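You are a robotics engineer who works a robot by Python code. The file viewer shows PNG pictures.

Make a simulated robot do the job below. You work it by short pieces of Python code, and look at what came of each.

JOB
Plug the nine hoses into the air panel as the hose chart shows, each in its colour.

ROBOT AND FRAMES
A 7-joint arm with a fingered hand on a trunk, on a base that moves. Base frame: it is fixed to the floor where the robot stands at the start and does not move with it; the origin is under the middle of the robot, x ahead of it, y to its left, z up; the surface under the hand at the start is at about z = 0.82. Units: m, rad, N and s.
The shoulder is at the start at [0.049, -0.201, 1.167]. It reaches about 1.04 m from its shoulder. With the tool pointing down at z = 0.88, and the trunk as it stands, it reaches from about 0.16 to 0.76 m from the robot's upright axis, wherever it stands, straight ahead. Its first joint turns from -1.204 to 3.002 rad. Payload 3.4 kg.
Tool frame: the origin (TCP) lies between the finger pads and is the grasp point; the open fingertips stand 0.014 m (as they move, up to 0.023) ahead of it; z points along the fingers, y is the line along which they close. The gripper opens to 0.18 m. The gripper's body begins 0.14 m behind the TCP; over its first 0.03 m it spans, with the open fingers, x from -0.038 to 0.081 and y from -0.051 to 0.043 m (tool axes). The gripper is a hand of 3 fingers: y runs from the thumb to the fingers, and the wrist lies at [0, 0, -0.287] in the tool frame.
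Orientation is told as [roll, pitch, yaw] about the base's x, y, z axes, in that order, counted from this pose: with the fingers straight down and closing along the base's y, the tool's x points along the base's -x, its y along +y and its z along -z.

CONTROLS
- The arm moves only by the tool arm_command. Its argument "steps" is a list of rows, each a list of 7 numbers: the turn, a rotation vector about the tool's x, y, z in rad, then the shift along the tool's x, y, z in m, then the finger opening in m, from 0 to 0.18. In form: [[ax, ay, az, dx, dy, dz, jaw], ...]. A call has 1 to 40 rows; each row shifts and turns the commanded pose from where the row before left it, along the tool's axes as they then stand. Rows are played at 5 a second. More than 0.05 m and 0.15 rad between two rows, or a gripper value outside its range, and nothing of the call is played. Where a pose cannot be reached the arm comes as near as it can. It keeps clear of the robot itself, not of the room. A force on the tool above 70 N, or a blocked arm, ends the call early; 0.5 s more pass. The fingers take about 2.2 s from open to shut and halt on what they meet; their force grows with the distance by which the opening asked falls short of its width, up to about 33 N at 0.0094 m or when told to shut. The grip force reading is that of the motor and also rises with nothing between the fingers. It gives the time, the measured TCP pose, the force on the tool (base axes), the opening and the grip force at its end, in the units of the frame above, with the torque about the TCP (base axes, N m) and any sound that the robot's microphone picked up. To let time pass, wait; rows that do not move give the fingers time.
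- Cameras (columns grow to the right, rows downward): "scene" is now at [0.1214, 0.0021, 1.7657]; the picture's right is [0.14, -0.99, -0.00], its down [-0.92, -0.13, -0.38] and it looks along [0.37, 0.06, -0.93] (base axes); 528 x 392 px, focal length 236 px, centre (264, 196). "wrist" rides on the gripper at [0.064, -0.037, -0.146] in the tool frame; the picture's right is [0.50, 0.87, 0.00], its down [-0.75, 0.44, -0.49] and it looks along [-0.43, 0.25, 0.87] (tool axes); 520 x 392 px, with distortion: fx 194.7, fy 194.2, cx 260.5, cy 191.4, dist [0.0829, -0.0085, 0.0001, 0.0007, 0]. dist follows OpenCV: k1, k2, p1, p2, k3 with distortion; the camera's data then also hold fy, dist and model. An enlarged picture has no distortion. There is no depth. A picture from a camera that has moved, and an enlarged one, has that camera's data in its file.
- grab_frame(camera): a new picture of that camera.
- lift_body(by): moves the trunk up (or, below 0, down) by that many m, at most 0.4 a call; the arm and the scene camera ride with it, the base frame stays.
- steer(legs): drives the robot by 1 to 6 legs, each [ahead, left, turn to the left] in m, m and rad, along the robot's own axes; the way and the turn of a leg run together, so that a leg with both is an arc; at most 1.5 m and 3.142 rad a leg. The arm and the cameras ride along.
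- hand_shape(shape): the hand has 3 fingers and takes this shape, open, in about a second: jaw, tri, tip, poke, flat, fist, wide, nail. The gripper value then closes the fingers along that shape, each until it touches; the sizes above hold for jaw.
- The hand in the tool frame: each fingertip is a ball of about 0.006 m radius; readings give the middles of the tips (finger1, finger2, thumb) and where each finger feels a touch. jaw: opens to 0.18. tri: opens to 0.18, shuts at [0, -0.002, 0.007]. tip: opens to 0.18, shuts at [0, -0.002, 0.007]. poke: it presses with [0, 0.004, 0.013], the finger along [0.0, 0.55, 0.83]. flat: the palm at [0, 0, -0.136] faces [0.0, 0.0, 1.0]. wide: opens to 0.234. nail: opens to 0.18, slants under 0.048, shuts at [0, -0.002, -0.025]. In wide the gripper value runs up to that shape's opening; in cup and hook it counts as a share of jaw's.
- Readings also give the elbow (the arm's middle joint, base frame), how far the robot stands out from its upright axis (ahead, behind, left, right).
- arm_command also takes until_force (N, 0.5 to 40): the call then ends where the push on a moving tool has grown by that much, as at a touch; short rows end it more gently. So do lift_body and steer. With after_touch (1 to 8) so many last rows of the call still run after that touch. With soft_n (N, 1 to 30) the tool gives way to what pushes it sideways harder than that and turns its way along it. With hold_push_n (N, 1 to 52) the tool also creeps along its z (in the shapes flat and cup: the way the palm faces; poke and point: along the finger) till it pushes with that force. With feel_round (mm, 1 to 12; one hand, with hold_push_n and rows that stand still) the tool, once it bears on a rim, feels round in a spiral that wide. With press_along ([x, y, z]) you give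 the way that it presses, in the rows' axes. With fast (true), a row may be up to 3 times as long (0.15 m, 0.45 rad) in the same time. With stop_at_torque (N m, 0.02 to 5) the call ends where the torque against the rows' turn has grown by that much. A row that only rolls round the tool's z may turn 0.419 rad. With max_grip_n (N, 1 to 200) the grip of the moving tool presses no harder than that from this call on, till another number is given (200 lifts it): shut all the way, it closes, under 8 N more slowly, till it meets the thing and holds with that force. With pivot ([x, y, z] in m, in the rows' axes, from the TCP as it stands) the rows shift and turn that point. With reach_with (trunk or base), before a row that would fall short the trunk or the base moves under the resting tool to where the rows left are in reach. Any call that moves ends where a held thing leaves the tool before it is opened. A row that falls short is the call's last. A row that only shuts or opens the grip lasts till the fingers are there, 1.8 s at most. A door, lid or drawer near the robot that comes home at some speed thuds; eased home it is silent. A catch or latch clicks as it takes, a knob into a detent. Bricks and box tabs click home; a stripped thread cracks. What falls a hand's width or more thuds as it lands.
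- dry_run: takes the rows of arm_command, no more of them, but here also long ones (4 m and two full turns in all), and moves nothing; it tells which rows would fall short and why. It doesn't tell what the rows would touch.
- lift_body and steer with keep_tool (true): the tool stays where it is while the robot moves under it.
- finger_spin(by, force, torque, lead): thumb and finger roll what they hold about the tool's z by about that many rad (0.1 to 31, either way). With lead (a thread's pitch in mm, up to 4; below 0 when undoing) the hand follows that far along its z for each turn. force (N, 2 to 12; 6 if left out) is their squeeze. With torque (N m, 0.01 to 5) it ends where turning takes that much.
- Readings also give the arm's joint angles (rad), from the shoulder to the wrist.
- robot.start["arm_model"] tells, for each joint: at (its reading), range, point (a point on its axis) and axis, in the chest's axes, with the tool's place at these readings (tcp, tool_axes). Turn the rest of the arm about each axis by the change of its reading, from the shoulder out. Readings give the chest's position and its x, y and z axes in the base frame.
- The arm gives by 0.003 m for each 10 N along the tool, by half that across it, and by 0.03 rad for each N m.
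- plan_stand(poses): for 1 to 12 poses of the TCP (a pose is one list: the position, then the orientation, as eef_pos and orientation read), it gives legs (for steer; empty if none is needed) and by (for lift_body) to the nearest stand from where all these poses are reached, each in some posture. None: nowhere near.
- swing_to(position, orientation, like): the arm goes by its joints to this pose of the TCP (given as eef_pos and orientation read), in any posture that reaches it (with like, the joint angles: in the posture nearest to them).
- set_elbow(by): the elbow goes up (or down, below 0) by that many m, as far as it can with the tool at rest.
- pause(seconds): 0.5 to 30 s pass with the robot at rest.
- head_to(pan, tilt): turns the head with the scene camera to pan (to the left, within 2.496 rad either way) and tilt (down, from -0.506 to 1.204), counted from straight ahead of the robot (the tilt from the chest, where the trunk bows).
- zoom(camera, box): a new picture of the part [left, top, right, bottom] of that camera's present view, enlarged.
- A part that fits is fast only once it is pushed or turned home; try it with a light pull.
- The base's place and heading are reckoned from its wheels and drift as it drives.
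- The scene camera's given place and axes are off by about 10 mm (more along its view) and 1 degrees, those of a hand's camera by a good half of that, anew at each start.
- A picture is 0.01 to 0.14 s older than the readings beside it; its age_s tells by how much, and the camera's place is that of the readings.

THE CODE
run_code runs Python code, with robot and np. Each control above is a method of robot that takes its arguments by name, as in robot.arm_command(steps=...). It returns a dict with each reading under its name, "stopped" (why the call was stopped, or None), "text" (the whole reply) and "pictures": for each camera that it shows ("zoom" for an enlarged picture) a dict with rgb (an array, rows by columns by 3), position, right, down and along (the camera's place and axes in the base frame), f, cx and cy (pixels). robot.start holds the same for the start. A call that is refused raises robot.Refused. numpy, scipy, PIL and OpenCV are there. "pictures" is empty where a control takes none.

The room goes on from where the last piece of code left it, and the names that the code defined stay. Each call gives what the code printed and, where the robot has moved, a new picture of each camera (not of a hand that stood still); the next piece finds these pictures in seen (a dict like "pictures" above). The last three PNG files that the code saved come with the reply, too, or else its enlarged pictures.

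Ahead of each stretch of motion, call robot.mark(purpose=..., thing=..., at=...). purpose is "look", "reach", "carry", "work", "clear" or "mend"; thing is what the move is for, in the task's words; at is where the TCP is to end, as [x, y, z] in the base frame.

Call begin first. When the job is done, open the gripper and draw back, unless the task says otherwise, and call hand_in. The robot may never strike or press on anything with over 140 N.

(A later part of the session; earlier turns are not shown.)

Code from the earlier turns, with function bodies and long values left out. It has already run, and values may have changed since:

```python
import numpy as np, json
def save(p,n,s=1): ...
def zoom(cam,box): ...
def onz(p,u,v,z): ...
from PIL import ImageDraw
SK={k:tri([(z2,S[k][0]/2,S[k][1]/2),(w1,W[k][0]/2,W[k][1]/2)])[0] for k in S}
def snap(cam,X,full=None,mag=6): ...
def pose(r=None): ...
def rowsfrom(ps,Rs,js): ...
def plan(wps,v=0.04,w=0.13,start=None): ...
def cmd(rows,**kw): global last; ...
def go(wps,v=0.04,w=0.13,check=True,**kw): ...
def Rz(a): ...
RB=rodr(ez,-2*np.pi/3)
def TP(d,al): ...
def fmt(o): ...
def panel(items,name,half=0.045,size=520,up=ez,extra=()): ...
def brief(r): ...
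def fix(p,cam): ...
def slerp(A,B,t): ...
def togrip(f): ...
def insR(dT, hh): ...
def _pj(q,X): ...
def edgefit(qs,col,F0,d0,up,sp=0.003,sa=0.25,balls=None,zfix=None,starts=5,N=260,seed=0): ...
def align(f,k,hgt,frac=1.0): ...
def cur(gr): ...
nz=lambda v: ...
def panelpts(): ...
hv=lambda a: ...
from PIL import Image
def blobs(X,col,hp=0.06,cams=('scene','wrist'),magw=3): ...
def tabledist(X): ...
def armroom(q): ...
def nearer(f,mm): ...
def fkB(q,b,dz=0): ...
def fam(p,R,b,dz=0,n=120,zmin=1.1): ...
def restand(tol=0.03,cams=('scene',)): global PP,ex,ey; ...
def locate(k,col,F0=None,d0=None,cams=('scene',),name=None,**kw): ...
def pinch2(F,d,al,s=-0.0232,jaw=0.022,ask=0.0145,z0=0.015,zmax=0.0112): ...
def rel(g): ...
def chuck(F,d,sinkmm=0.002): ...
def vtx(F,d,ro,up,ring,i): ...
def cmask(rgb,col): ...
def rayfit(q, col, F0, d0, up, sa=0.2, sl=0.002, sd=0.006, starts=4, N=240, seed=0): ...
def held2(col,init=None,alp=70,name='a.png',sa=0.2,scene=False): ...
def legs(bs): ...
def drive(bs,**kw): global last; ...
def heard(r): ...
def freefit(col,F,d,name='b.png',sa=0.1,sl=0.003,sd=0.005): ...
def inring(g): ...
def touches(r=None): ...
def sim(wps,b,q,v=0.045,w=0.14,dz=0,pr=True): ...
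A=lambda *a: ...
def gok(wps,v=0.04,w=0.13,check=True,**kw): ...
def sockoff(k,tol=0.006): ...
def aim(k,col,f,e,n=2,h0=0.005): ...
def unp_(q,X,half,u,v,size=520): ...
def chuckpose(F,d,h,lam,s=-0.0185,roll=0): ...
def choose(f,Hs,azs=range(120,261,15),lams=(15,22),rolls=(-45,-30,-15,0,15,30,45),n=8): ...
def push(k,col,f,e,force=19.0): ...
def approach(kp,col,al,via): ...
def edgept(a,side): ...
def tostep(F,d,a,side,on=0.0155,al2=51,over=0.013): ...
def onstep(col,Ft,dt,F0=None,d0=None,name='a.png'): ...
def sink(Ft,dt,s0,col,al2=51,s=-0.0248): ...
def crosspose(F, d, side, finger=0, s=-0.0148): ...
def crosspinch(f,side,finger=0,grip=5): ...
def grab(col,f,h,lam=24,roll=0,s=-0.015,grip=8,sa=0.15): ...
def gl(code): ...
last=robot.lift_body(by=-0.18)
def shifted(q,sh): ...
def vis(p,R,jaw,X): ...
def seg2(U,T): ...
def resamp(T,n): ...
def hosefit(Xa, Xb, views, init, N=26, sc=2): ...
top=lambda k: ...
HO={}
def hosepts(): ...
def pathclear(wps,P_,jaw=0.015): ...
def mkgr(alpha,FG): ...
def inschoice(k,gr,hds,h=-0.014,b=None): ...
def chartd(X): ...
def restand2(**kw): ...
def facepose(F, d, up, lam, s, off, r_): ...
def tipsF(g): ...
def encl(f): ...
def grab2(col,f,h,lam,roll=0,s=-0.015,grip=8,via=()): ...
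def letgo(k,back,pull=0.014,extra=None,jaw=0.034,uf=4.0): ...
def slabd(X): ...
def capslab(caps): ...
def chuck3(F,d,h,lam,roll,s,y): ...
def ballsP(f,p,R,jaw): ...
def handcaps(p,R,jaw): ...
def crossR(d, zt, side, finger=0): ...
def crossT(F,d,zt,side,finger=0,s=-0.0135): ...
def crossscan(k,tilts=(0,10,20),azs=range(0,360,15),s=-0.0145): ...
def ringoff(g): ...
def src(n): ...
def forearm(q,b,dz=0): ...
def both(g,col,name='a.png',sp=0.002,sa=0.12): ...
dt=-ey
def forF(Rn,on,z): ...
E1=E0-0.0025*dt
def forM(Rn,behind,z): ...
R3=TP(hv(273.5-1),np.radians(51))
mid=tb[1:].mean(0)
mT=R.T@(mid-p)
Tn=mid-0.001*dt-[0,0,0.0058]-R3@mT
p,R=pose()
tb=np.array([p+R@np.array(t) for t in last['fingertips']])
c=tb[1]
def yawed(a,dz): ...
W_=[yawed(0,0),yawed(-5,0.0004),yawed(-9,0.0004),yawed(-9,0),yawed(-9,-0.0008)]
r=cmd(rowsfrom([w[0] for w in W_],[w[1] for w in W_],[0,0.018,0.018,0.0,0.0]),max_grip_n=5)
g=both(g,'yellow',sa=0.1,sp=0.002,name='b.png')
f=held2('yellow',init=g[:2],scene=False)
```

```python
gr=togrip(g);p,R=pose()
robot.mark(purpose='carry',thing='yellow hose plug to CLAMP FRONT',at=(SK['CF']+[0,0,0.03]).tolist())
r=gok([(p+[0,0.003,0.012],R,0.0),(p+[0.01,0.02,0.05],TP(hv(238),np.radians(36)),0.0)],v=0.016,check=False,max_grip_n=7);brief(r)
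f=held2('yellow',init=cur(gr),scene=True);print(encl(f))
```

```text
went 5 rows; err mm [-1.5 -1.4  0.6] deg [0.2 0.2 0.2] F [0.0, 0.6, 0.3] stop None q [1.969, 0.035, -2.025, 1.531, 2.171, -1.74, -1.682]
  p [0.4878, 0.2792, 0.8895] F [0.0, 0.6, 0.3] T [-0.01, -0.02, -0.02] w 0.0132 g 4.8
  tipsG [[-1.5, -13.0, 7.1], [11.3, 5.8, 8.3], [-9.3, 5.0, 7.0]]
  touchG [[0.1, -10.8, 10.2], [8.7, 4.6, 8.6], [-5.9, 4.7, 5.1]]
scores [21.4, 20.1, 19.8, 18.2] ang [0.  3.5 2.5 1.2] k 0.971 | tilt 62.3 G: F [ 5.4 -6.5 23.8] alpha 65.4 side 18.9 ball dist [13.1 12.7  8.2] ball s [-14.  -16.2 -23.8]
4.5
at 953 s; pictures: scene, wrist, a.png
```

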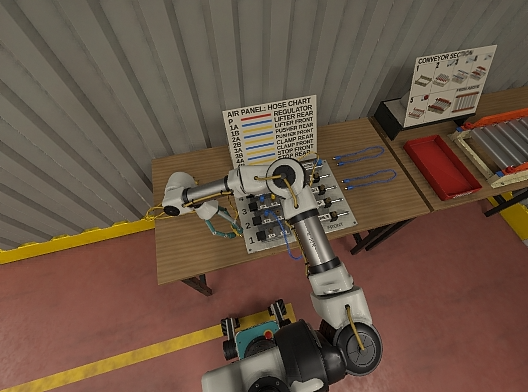

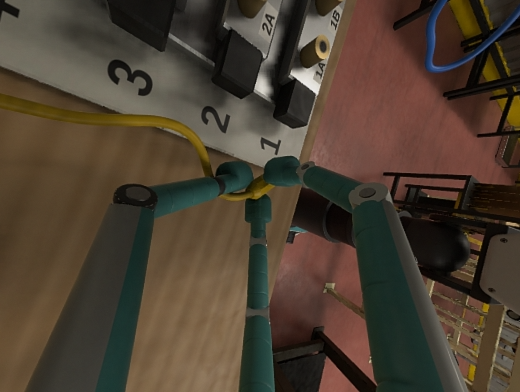

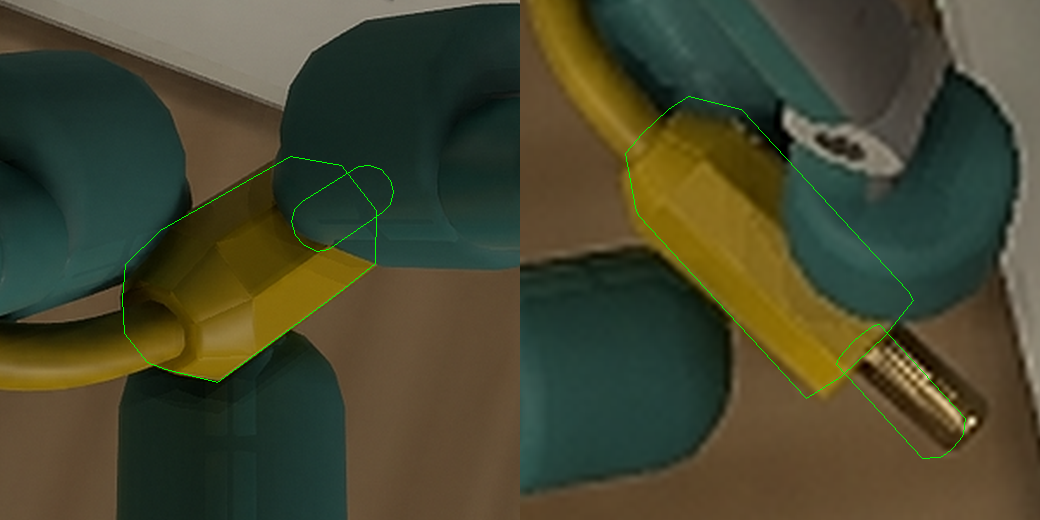

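```python
p,R=pose();RG=R@RB.T;balls=np.array([p+R@np.array(t) for t in last['fingertips']])
qs2=[fix(snap('scene',f[0]-0.012*f[1]),'scene'),fix(snap('wrist',f[0]-0.012*f[1],mag=5),'wrist')]
g=edgefit(qs2,'yellow',f[0],f[1],-RG[:,1],sp=0.002,sa=0.12,balls=balls);dG=RG.T@g[1]
print((RG.T@(g[0]-p)*1000).round(1),np.degrees(np.arctan2(dG[2],-dG[1])).round(1),np.degrees(np.arcsin(dG[0])).round(1),((balls-g[0])@g[1]*1000).round(1),(np.linalg.norm(np.cross(balls-g[0],g[1]),axis=1)*1000).round(1))
panel([(q,[g[:3]],g[0]-0.015*g[1]) for q in qs2],'a.png',half=0.03,up=-RG[:,1])
gr=togrip(g);PP=panelpts()
inschoice('CF',gr,range(210,271,10))
save(zoom('scene',[240,130,372,228]),'b.png',2)
```

```text
scores [np.float64(19.8), np.float64(19.7), np.float64(19.7), np.float64(19.6), np.float64(19.3)] tip spread mm [0.  0.1 0.1 0.1 0.3] ang [0.  0.1 0.1 0.2 0.3]
[ 5.1 -8.  23.9] 62.5 17.9 [-14.1 -17.4 -24.5] [12.4 13.1  8.3]
210 panel [20, 16] chart 128 hoses [-8, -9, -9, -9, 6, 45] [ 2.33  1.33 -2.46  2.04  1.12 -0.91 -1.74]
220 panel [20, 16] chart 126 hoses [1, 1, 0, -5, 7, 46] [ 2.33  1.37 -2.42  2.    1.25 -0.86 -2.04]
230 panel [20, 16] chart 125 hoses [13, 11, 7, -1, 9, 47] [ 2.31  1.39 -2.37  1.94  1.43 -0.83 -2.36]
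240 panel [20, 16] chart 124 hoses [21, 15, 11, 0, 11, 48] [ 2.26  1.38 -2.3   1.86  1.62 -0.84 -2.69]
250 panel [20, 17] chart 124 hoses [18, 12, 8, -1, 13, 48] [ 2.11  1.37 -2.11  1.76  1.8  -0.91 -3.  ]
260 panel [20, 18] chart 125 hoses [14, 9, 4, -3, 13, 47] None
270 panel [20, 18] chart 126 hoses [11, 6, 1, -5, 12, 46] None
at 953 s; pictures: a.png, b.png
```

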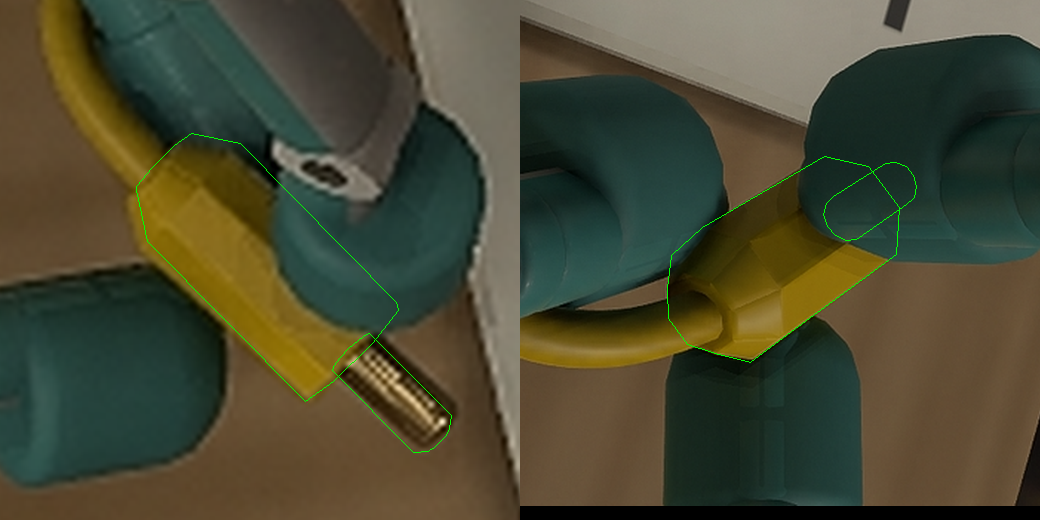

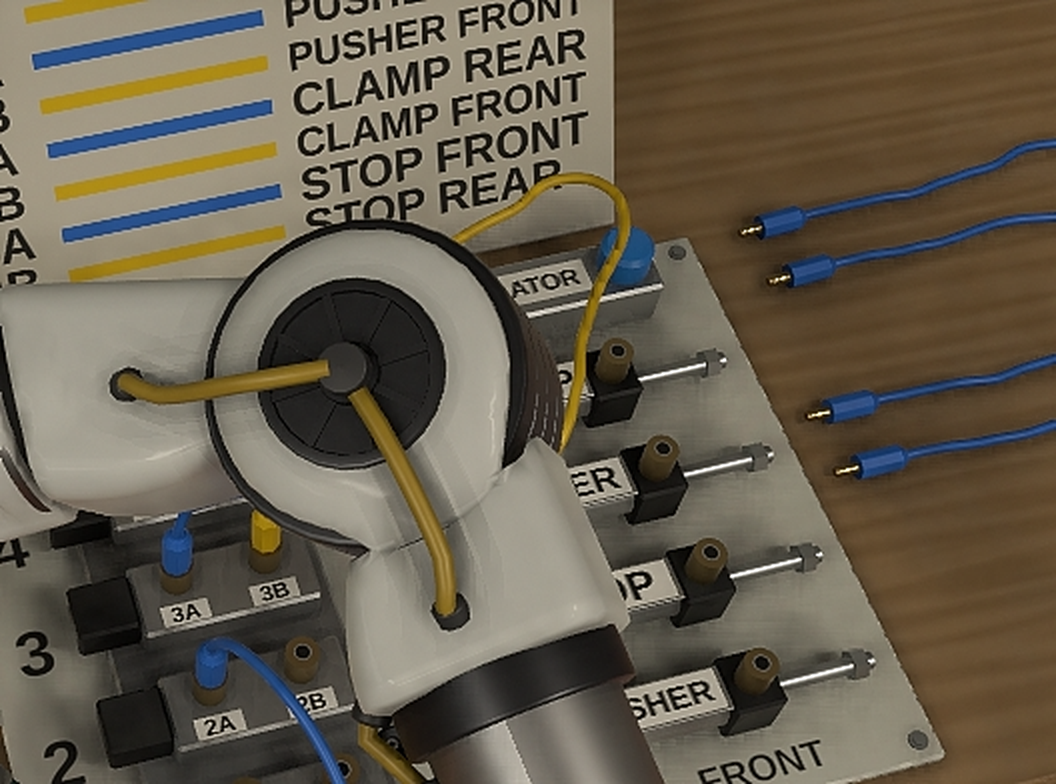

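```python
k='CF';Ri=insR(gr[1],hv(236+180));Ti=SK[k]+[0,0,0.016]-Ri@(gr[0]+0.0145*gr[1]);p,R=pose()
W=[(A(0.52,0.275,1.02),slerp(R,Ri,0.4),0.0),(A(0.60,0.15,1.13),slerp(R,Ri,0.75),0.0),(A(0.665,-0.06,1.11),Ri,0.0),(Ti+[-0.008,-0.028,0.075],Ri,0.0),(Ti,Ri,0.0,0.02)]
HO.pop('3B',None)
print(pathclear(W,hosepts()))
rows=plan(W,0.045,0.14);print(len(rows),robot.dry_run(steps=rows)['text'][:300])
```

```text
[118, 116, 115, 116, 117, 119, 122, 126, 130, 134, 137, 135, 132, 129, 126, 123, 120, 118, 116, 114, 111, 108, 106, 104, 104, 105, 107, 109, 110, 112, 113, 115, 117, 117, 112, 107, 103, 97, 90, 83, 75, 68, 58, 48, 40, 32, 24, 18, 17, 14]
22 every row is in reach
fingertips at the last pose, as now bent (base frame): [[0.686, -0.14, 0.925], [0.683, -0.117, 0.929], [0.699, -0.129, 0.936]]
at 953 s; pictures: scene, wrist
```

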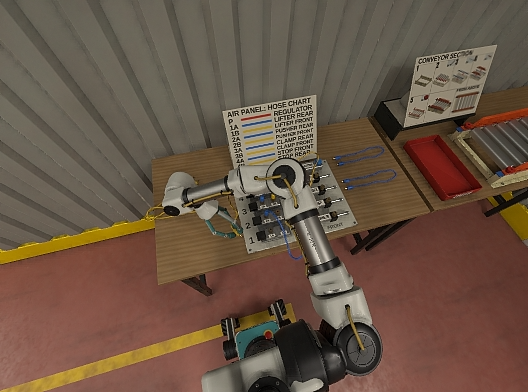

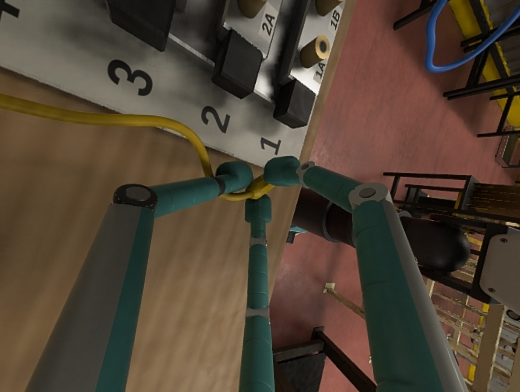

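```python
r=gok(W[:2]+[(A(0.645,0.02,1.125),slerp(R,Ri,0.92),0.0)],0.045,0.14,check=False);brief(r);print(heard(r))
save(zoom('scene',[200,110,376,241]),'b.png',2)
f=held2('yellow',init=cur(gr))
```

```text
went 12 rows; err mm [ 2.1  1.9 -1.1] deg [0.2 0.3 0.1] F [-0.6, -0.4, 0.3] stop None q [2.353, 1.14, -1.861, 2.035, 1.695, -1.356, -2.154]
  p [0.6471, 0.0219, 1.1239] F [-0.6, -0.4, 0.3] T [-0.01, 0.01, -0.01] w 0.0133 g 4.9
  tipsG [[-2.4, -12.1, 6.0], [11.3, 5.8, 8.3], [-9.3, 5.0, 7.0]]
  touchG [[0.1, -9.1, 8.8], [8.4, 4.0, 7.6], [-5.5, 4.5, 4.7]]
[]
scores [22.5, 22.5, 22.5, 22.5] ang [0.  0.  0.1 0.1] k 0.98 | tilt 3.2 G: F [ 5.7 -9.4 24.5] alpha 65.6 side 14.7 ball dist [10.8 12.9 10.8] ball s [-17.3 -18.9 -25. ]
at 957 s; pictures: scene, wrist, b.png, a.png
```

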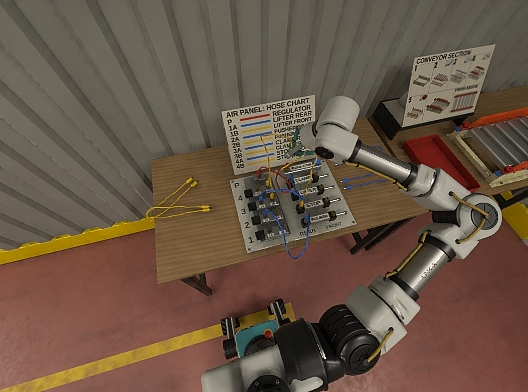

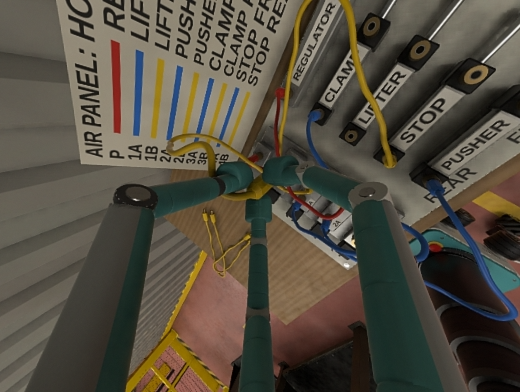

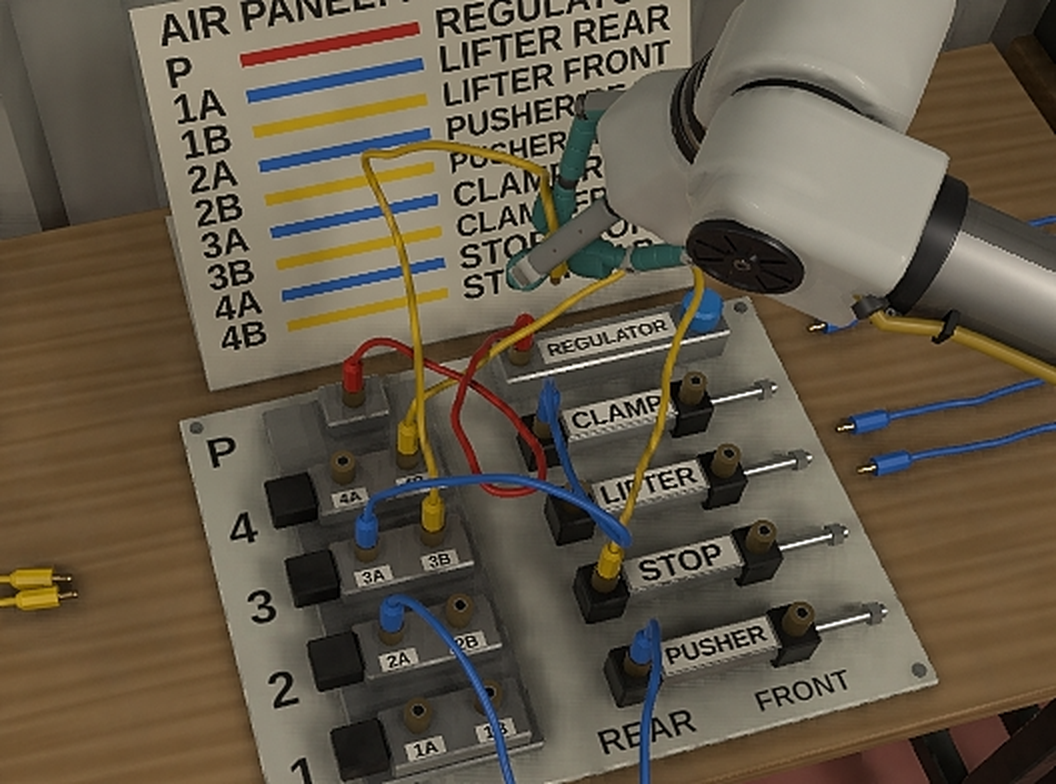

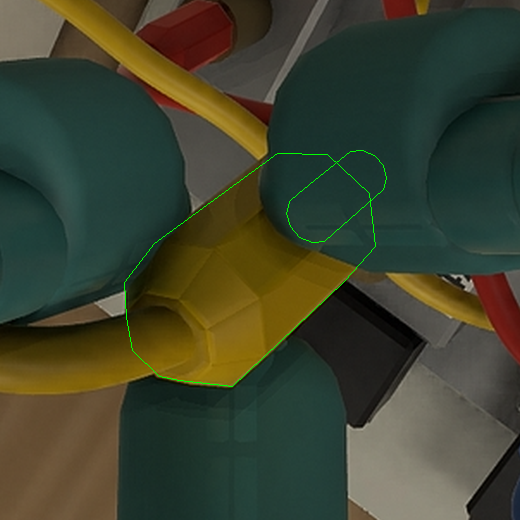

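```python
gr=togrip(f);e=sockoff('CF',0.008)
Ri=insR(gr[1],hv(236+180));Ti=SK[k]+e+[0,0,0.012]-Ri@(gr[0]+0.0145*gr[1])
W=[(A(0.668,-0.10,1.085),Ri,0.0),(Ti+[-0.008,-0.026,0.075],Ri,0.0),(Ti,Ri,0.0,0.025)]
r=gok(W,0.045,0.14,check=False);brief(r)
f=held2('yellow',init=cur(gr),scene=True);e=sockoff(k,0.012);print('tip off',((f[0]+0.0142*f[1]-SK[k]-e)*1000).round(1))
```

```text
socket offset mm [-0.7 -1.1  0. ] ['CF', 'LF', 'SF', 'LR'] [1 1 1 1]
went 9 rows; err mm [-1.   0.7  0. ] deg [ 0.   0.  -0.5] F [0.3, 0.8, -0.8] stop None q [1.983, 1.36, -1.925, 1.85, 1.566, -1.031, -2.546]
  p [0.6848, -0.1303, 0.9345] F [0.3, 0.8, -0.8] T [-0.04, -0.03, 0.04] w 0.0125 g 5.0
  tipsG [[-2.4, -12.1, 6.0], [11.8, 5.5, 8.0], [-8.2, 5.8, 6.3]]
  touchG [[-0.9, -8.2, 7.8], [8.7, 5.1, 8.0], [-3.6, 3.1, 5.7]]
scores [18.9, 18.8, 17.0, 16.6] ang [0.  0.1 0.4 0.6] k 0.967 | tilt 13.4 G: F [ 4.  -7.  25.9] alpha 70.2 side 2.1 ball dist [13.  10.3 12.6] ball s [-17.2 -20.8 -23.2]

socket offset mm [-1.4  1.5  0. ] ['LR', 'PF'] [1 1]
tip off [ 5.9 -1.2 12.9]
at 964 s; pictures: scene, wrist, a.png
```

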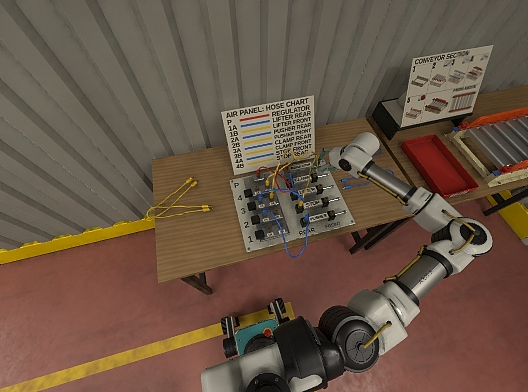

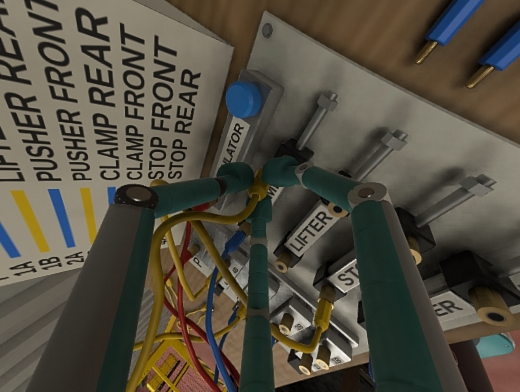

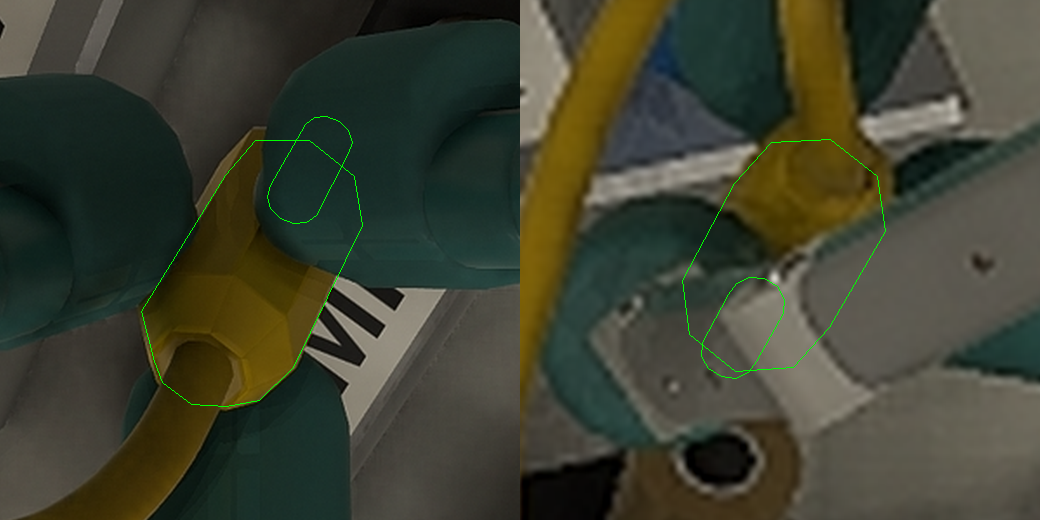

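```python
f=held2('yellow',init=(f[0],f[1]),name=None,sa=0.15)
robot.mark(purpose='work',thing='yellow plug into CLAMP FRONT',at=(SK[k]+[0,0,0.025]).tolist())
f,off,e=aim(k,'yellow',f,e)
```

```text
scores [15.7, 15.6, 15.5, 15.4] ang [0.  0.7 0.9 0.3] k 0.966 | tilt 17.7 G: F [ 2.3 -5.4 25.2] alpha 72.1 side -1.9 ball dist [13.3 10.3 12.2] ball s [-16. -20. -21.]
went 4 rows; err mm [-0.4 -0.3 -0.5] deg [-0.4 -0.2  0.2] F [0.3, 0.5, -1.1] stop None q [1.946, 1.148, -1.88, 1.478, 1.899, -1.3, -2.712]
scores [19.4, 19.4, 19.3, 19.2] ang [0.  0.1 0.  0.1] k 0.961 | tilt 1.8 G: F [ 3.  -4.7 25.4] alpha 73.2 side -1.0 ball dist [13.9  9.4 12.5] ball s [-16.4 -18.9 -21.1]

socket offset mm [-2.   2.6  0. ] ['LR', 'PF', '2B'] [1 1 1]
tip off mm [-0.2  0.2  4.9] [[-0.0024, -0.0121], [0.0119, 0.0044], [-0.0082, 0.0058]]
went 7 rows; err mm [-0.4 -1.2  7.9] deg [ 0.3 -0.1 -0.1] F [-0.3, 0.1, 0.8] stop stopped in row 7: the force on the tool changed by as much as was asked; the commanded pose now lies on the row's line, as far along as the tool got q [1.939, 1.143, -1.881, 1.497, 1.859, -1.293, -2.688]
  p [0.6872, -0.1321, 0.9202] F [-0.3, 0.1, 0.8] T [-0.02, 0.0, -0.01] w 0.0135 g 6.1
  tipsG [[-2.9, -10.2, 7.2], [11.8, 6.6, 7.5], [-8.2, 5.8, 6.3]]
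  touchG [[-1.1, -7.2, 6.3], [8.3, 3.8, 7.1], [-5.2, 3.4, 6.1]]
  > stopped in row 7: the force on the tool changed by as much as was asked; the commanded pose now lies on the row's line, as far along as the tool got
scores [22.3, 21.8, 20.9, 20.7] ang [0.  0.2 0.3 0.5] k 0.976 | tilt 6.9 G: F [-1.  -3.7 25.7] alpha 76.2 side -7.3 ball dist [11.5 11.5 10.9] ball s [-16.  -21.6 -20. ]
tip off mm [ 5.2 -2.9 -0.8]
at 971 s; pictures: scene, wrist, b.png, a.png
```

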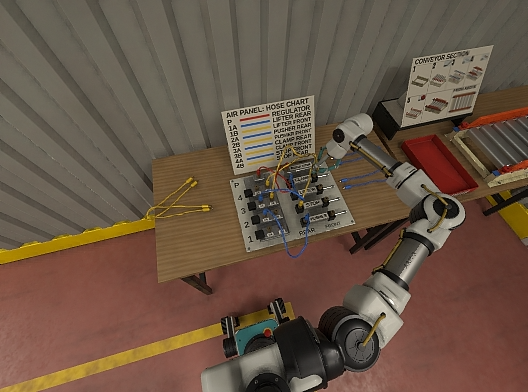

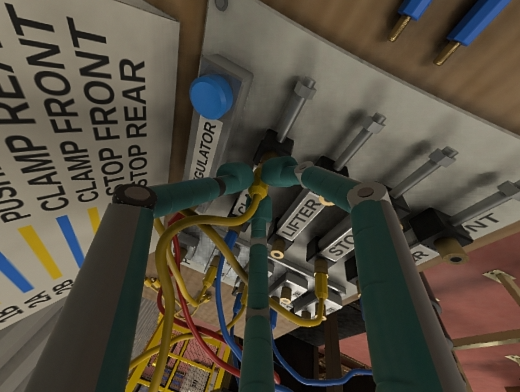

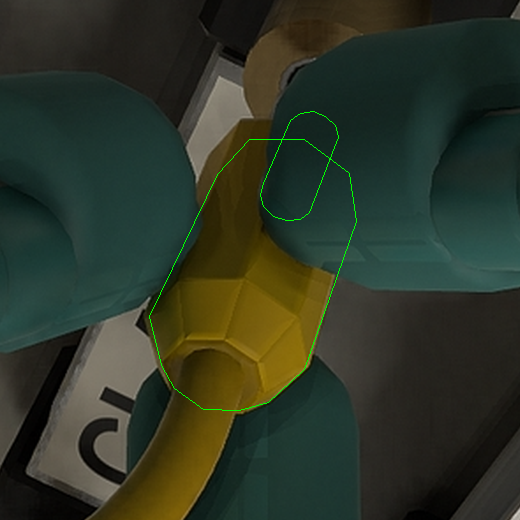

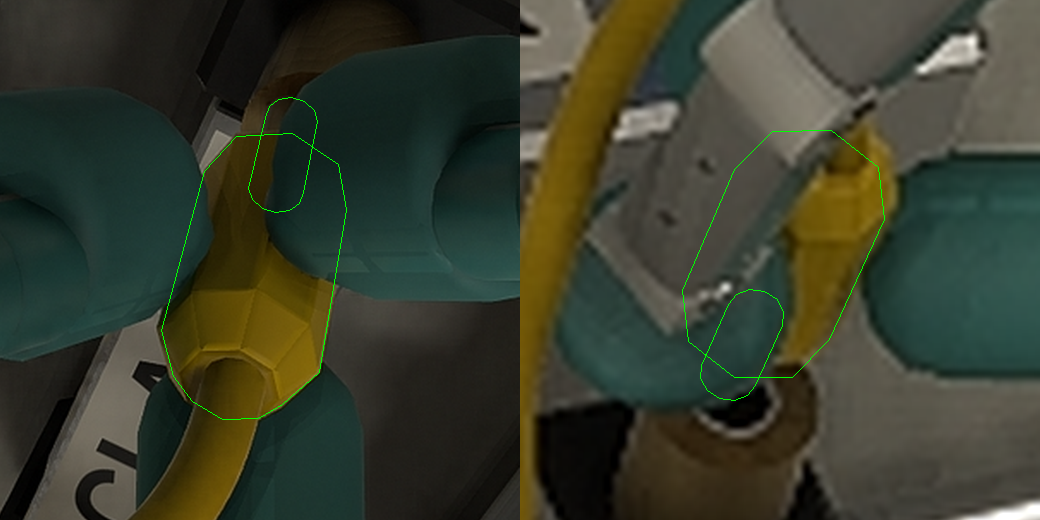

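```python
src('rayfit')
p,R=pose();RG=R@RB.T;up=-RG[:,1]
qw=fix(snap('wrist',f[0]-0.008*f[1],mag=6),'wrist');qs=fix(snap('scene',f[0]),'scene')
c=qw['position']
fa=rayfit(qw,'yellow',c+(f[0]-c)/0.972,nz(f[1]+[0.05,-0.03,0]),up,sa=0.15,starts=6,seed=3)
print(fa,np.degrees(np.arccos(-fa[1][2])))
im=Image.fromarray(np.clip((qw['rgb']/255.)**0.6*255,0,255).astype(np.uint8)).resize((1040,784),Image.BICUBIC);dr=ImageDraw.Draw(im)
t=np.linspace(0,2*np.pi,40)
for rr in (0.004,0.009):
    U=_pj(qw,SK[k]+e+rr*np.c_[np.cos(t),np.sin(t),0*t])*2;dr.line([tuple(u) for u in U],fill='magenta')
im.save('b.png')
panel([(qw,[fa],fa[0]-0.008*fa[1]),(qs,[f],f[0])],'a.png',half=0.022,up=up)
```

```text
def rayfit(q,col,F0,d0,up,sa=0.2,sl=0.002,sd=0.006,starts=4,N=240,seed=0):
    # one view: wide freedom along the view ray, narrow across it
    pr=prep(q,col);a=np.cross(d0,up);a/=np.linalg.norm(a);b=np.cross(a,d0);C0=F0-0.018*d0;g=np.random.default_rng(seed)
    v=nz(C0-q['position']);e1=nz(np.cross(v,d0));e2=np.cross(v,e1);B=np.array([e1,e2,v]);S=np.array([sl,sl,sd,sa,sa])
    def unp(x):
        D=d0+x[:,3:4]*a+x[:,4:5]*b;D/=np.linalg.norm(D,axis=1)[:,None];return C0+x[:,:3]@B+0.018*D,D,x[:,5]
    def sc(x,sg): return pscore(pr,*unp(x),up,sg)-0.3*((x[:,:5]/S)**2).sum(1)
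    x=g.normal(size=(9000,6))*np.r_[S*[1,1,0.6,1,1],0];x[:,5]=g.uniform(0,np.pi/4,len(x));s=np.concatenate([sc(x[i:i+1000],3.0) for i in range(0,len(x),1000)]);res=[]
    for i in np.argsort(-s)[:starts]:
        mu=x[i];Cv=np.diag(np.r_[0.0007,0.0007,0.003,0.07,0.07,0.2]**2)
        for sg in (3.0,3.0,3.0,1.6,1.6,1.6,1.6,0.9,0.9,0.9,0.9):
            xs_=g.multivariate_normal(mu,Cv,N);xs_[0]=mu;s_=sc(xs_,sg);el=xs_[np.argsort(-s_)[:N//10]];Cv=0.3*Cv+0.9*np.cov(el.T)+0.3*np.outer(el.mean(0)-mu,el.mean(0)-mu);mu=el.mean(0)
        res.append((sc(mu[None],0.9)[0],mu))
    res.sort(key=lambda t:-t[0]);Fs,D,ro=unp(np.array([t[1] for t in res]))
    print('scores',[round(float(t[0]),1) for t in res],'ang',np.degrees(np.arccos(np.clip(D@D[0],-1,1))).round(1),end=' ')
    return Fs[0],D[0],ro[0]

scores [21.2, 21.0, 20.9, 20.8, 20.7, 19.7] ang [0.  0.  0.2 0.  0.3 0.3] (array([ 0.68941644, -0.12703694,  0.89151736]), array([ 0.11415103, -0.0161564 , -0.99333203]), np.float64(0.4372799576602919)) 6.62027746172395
at 971 s; pictures: b.png, a.png
```

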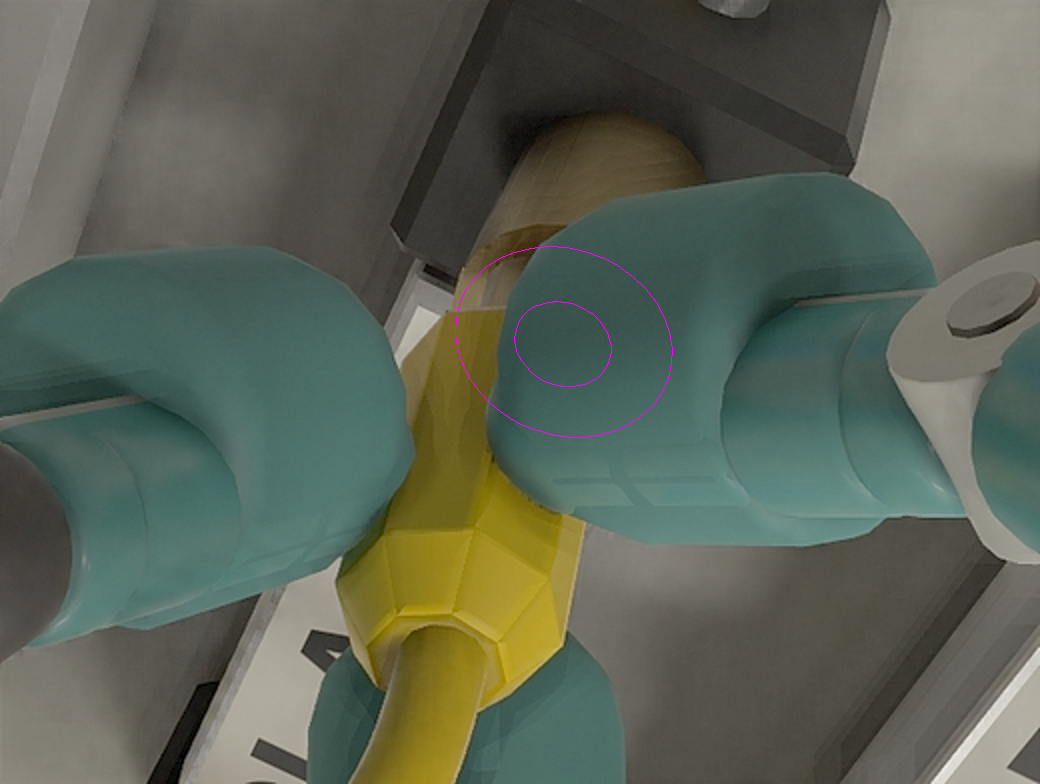

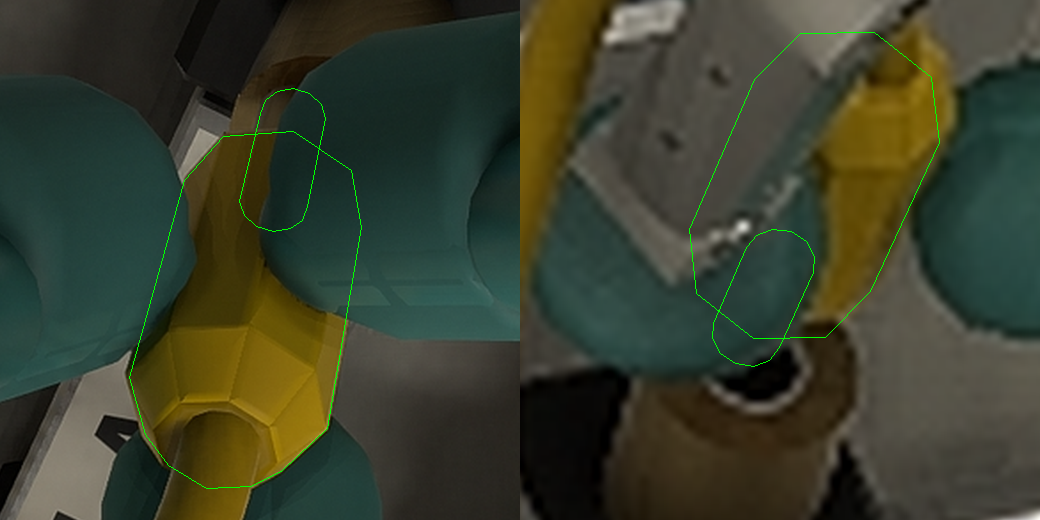

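```python
zs=SK[k][2]
hole_=onz(qw,566/2,324/2,zs);tip_=f[0]+0.0142*f[1];print(hole_,SK[k]+e,tip_,onz(qw,522/2,272/2,zs+0.001))
e=np.r_[(hole_-SK[k])[:2],0]*0.7+0.3*e;print(e)
p,R=pose();T,R2,gr=align(f,k,0.003);T=T+e
r=gok([(p+[0,0,0.003],R,None),(T,R2,None)],v=0.008,w=0.1,check=False)
f=held2('yellow',init=cur(gr),name='b.png',sa=0.12,scene=True);off=f[0]+0.0142*f[1]-SK[k]-e;print('tip off mm',(off*1000).round(1))
qw=fix(snap('wrist',f[0]-0.008*f[1],mag=6),'wrist')
def ringpic(qw,k,e,name='a.png'):
    im=Image.fromarray(np.clip((qw['rgb']/255.)**0.6*255,0,255).astype(np.uint8)).resize((1040,784),Image.BICUBIC);dr=ImageDraw.Draw(im);t=np.linspace(0,2*np.pi,40)
    for rr in (0.004,0.009):
        U=_pj(qw,SK[k]+e+rr*np.c_[np.cos(t),np.sin(t),0*t])*2;dr.line([tuple(u) for u in U],fill='magenta')
    im.save(name)
ringpic(qw,k,e)
```

```text
[ 0.68693572 -0.12850907  0.88115645] [ 0.6862466  -0.12664387  0.88115645] [ 0.69140518 -0.12951281  0.88039455] [ 0.69219756 -0.13142073  0.88215645]
[-0.00152062  0.00130688  0.        ]
went 2 rows; err mm [ 1.1 -0.1  1.1] deg [-0.4 -0.1 -0. ] F [-0.6, -1.0, -0.9] stop None q [1.918, 1.049, -1.861, 1.321, 1.96, -1.426, -2.745]
scores [22.8, 22.7, 22.6, 22.5] ang [0.  0.1 0.1 0.3] k 0.978 | tilt 0.2 G: F [ 0.  -6.2 25.1] alpha 75.6 side -7.5 ball dist [10.9 12.1 12.4] ball s [-17.4 -21.6 -19.3]
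tip off mm [-1.2 -1.6  4.5]
at 975 s; pictures: scene, wrist, b.png, a.png
```

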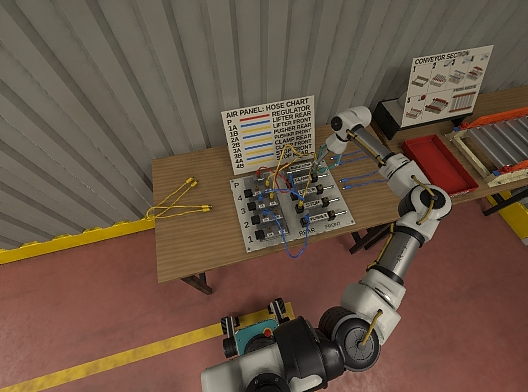

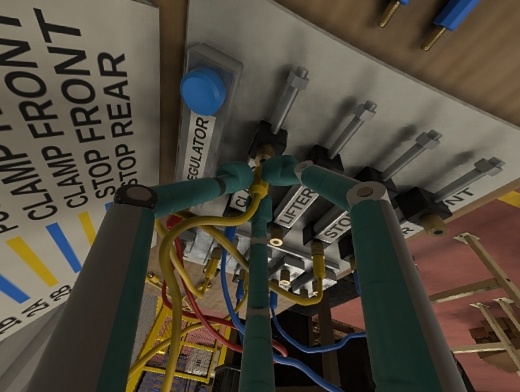

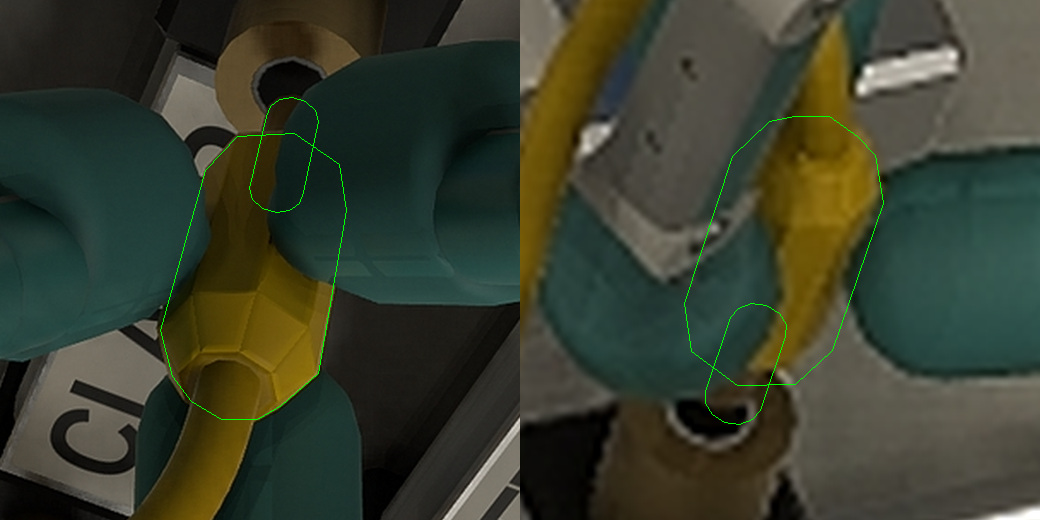

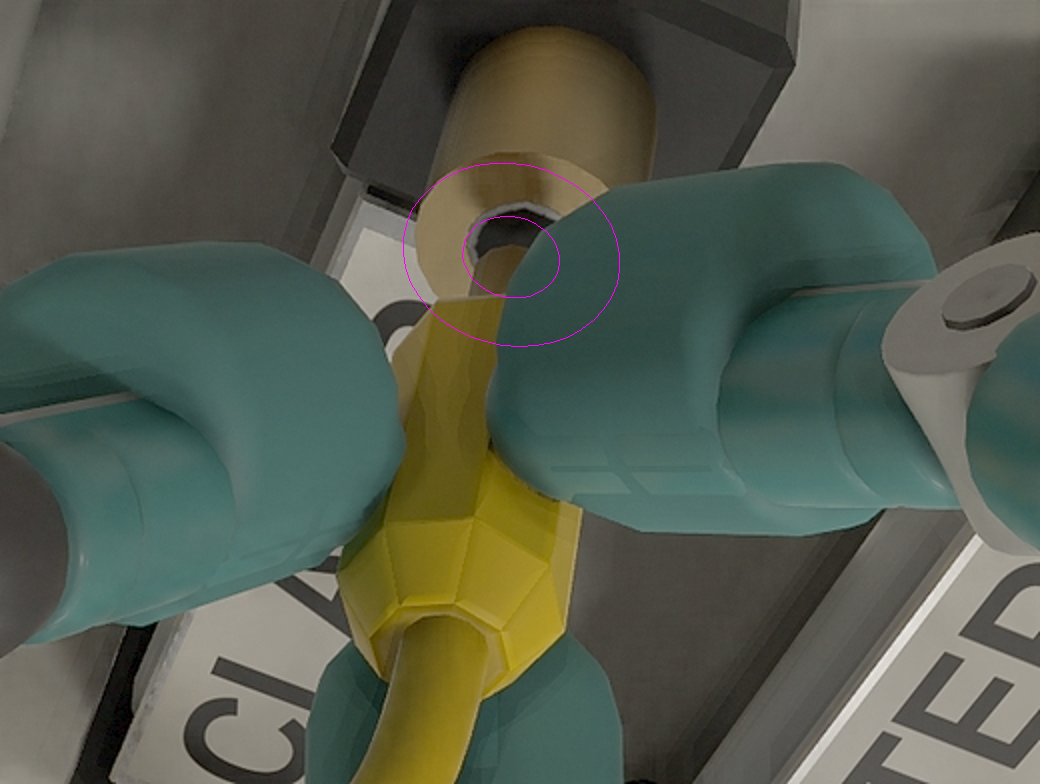

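```python
hole_=onz(qw,521/2,246/2,zs);e=np.r_[(hole_-SK[k])[:2],0];print(e,((f[0]+0.0142*f[1]-SK[k]-e)*1000).round(1))
T,R2,gr=align(f,k,-0.009);T=T+e;p,R=pose()
r=go([(np.r_[T[:2],p[2]-0.001],R2,None),(T,R2,None)],v=0.0025,until_force=4.0,check=False);brief(r)
f=held2('yellow',init=cur(gr),sa=0.12,scene=True);off=f[0]+0.0142*f[1]-SK[k]-e;print('tip off mm',(off*1000).round(1))
```

```text
[-0.00175966 -0.00013769  0.        ] [-1.  -0.2  4.5]
went 6 rows; err mm [-0.7  0.8  2.9] deg [ 0.3  0.2 -0. ] F [-1.1, 0.6, -2.3] stop stopped in row 6: the force on the tool changed by as much as was asked; the commanded pose now lies on the row's line, as far along as the tool got q [1.897, 1.056, -1.855, 1.333, 1.946, -1.403, -2.744]
  p [0.6886, -0.1306, 0.9152] F [-1.1, 0.6, -2.3] T [-0.03, -0.01, -0.02] w 0.0125 g 6.5
  tipsG [[-3.3, -11.5, 5.8], [10.4, 4.5, 8.7], [-8.4, 5.2, 5.6]]
  touchG [[-2.1, -8.0, 6.7], [8.7, 4.0, 7.1], [-5.5, 3.3, 6.2]]
  > stopped in row 6: the force on the tool changed by as much as was asked; the commanded pose now lies on the row's line, as far along as the tool got
scores [22.3, 22.1, 21.9, 20.4] ang [0.  0.1 0.4 1. ] k 0.975 | tilt 0.9 G: F [-1.6 -5.4 25. ] alpha 76.2 side -8.0 ball dist [11.2 11.  11.3] ball s [-16.8 -19.7 -20.2]
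tip off mm [ 1.5  0.4 -5.7]
at 979 s; pictures: scene, wrist, a.png
```

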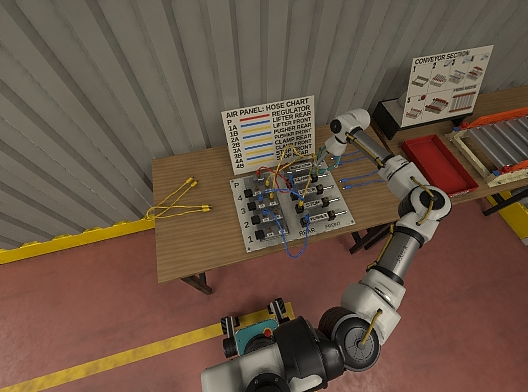

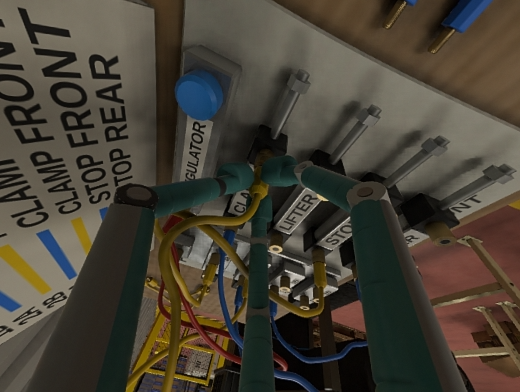

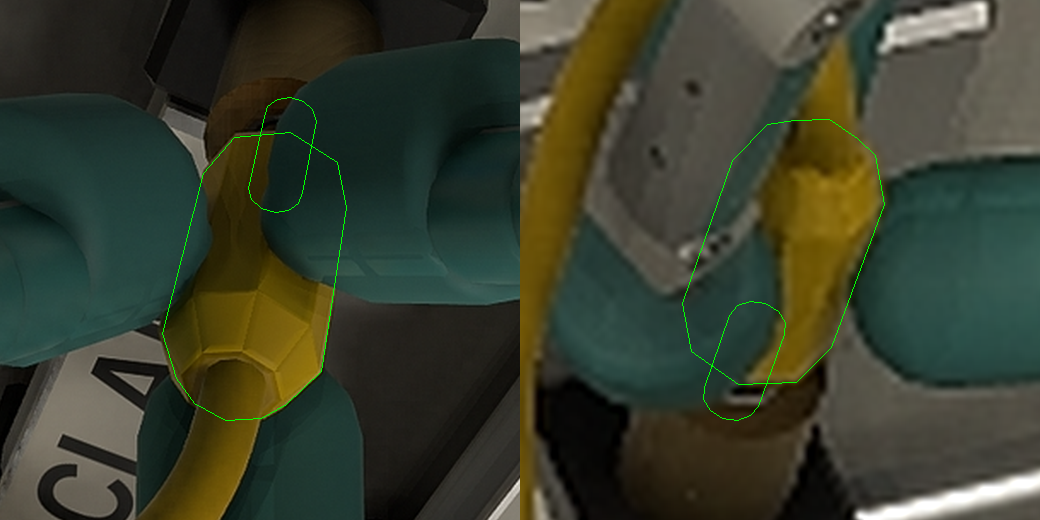

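```python
sn=push(k,'yellow',f,e);print(sn)
f=held2('yellow',init=cur(togrip((f[0]-[0,0,0.008],f[1]))),sa=0.12,scene=True);print('gap mm',((f[0]-SK[k]-e)*1000).round(1))
```

```text
went 10 rows; err mm [1.5 0.4 8.2] deg [-0.1  0.3  0.1] F [-1.3, -1.2, 12.9] stop None q [1.869, 1.052, -1.847, 1.323, 1.941, -1.382, -2.754]
  p [0.6896, -0.1304, 0.9039] F [-1.3, -1.2, 12.9] T [0.01, 0.0, 0.03] w 0.0131 g 7.2
  tipsG [[-3.8, -10.6, 4.8], [11.8, 5.8, 7.1], [-8.4, 5.2, 5.6]]
  touchG [[-0.7, -7.8, 8.2], [8.0, 4.2, 7.3], [-5.0, 3.2, 5.5]]
  > heard: snap
went down mm 11.3 of 8.5
True
scores [25.3, 25.3, 25.3, 25.2] ang [0.  0.1 0.  0.1] k 0.978 | tilt 1.6 G: F [-0.4 -5.3 21.2] alpha 73.9 side -7.2 ball dist [10.9 12.1 11.7] ball s [-13.7 -18.  -16.7]
gap mm [1.3 0.4 1. ]
at 981 s; pictures: scene, wrist, a.png
```

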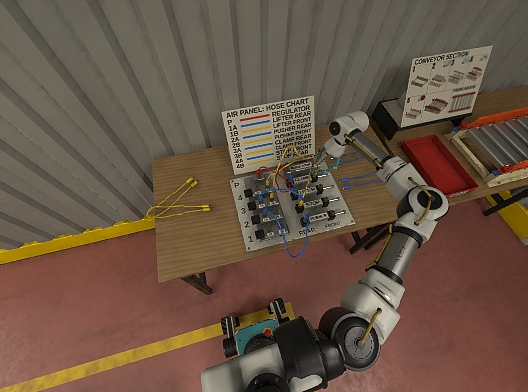

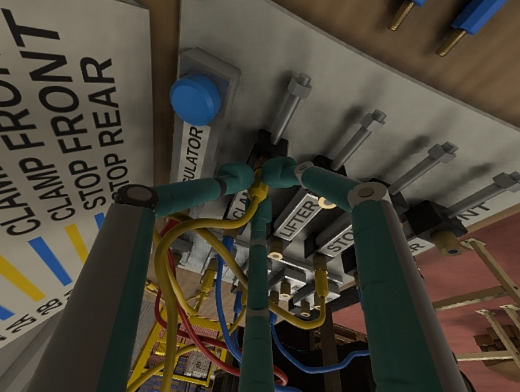

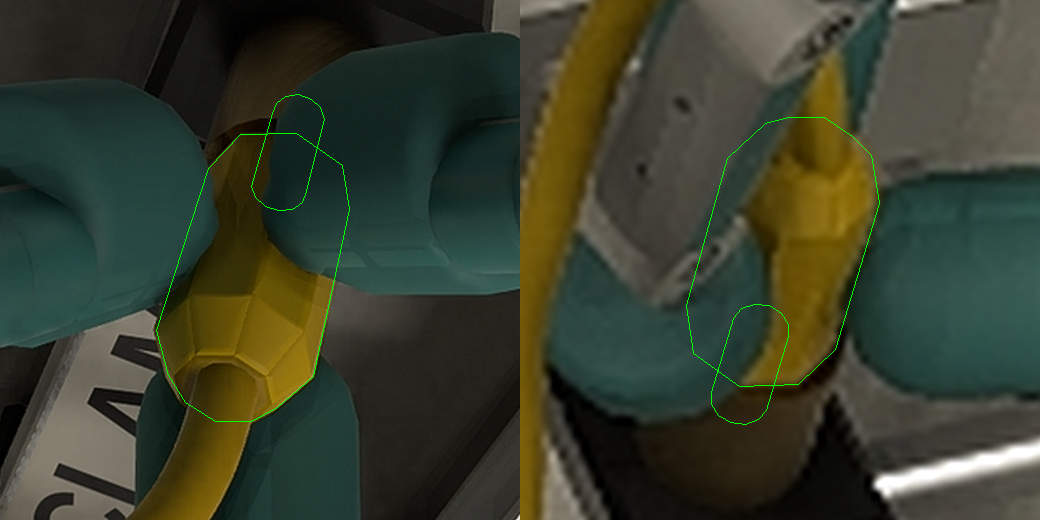

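```python
p,R=pose();back=A(-0.022,-0.045,0)
extra=[(A(0.63,-0.25,1.03),R,0.03)]
print(pathclear([(p+0.35*back+[0,0,0.024],R,0.034),(p+back+[0,0,0.06],R,0.034)]+extra,hosepts(),0.034))
r=letgo('CF',back,pull=0.013,extra=extra);PP=panelpts()
save(zoom('scene',[215,130,347,228]),'a.png',2)
```

```text
[5, 12, 19, 28, 36, 45, 55, 65, 78, 90, 104, 117, 131]
pull: F [-0.6, -0.5, -5.2] rose mm 2.9 ['mean force: [-0.8, 0.52, -4.71]']
went 8 rows; err mm [1.9 2.3 1.4] deg [-0.  -0.2 -0.1] F [0.5, -0.1, 1.2] stop None q [2.059, 1.194, -1.721, 1.223, 1.901, -1.751, -2.89]
heard []
at 993 s; pictures: scene, wrist, a.png
```

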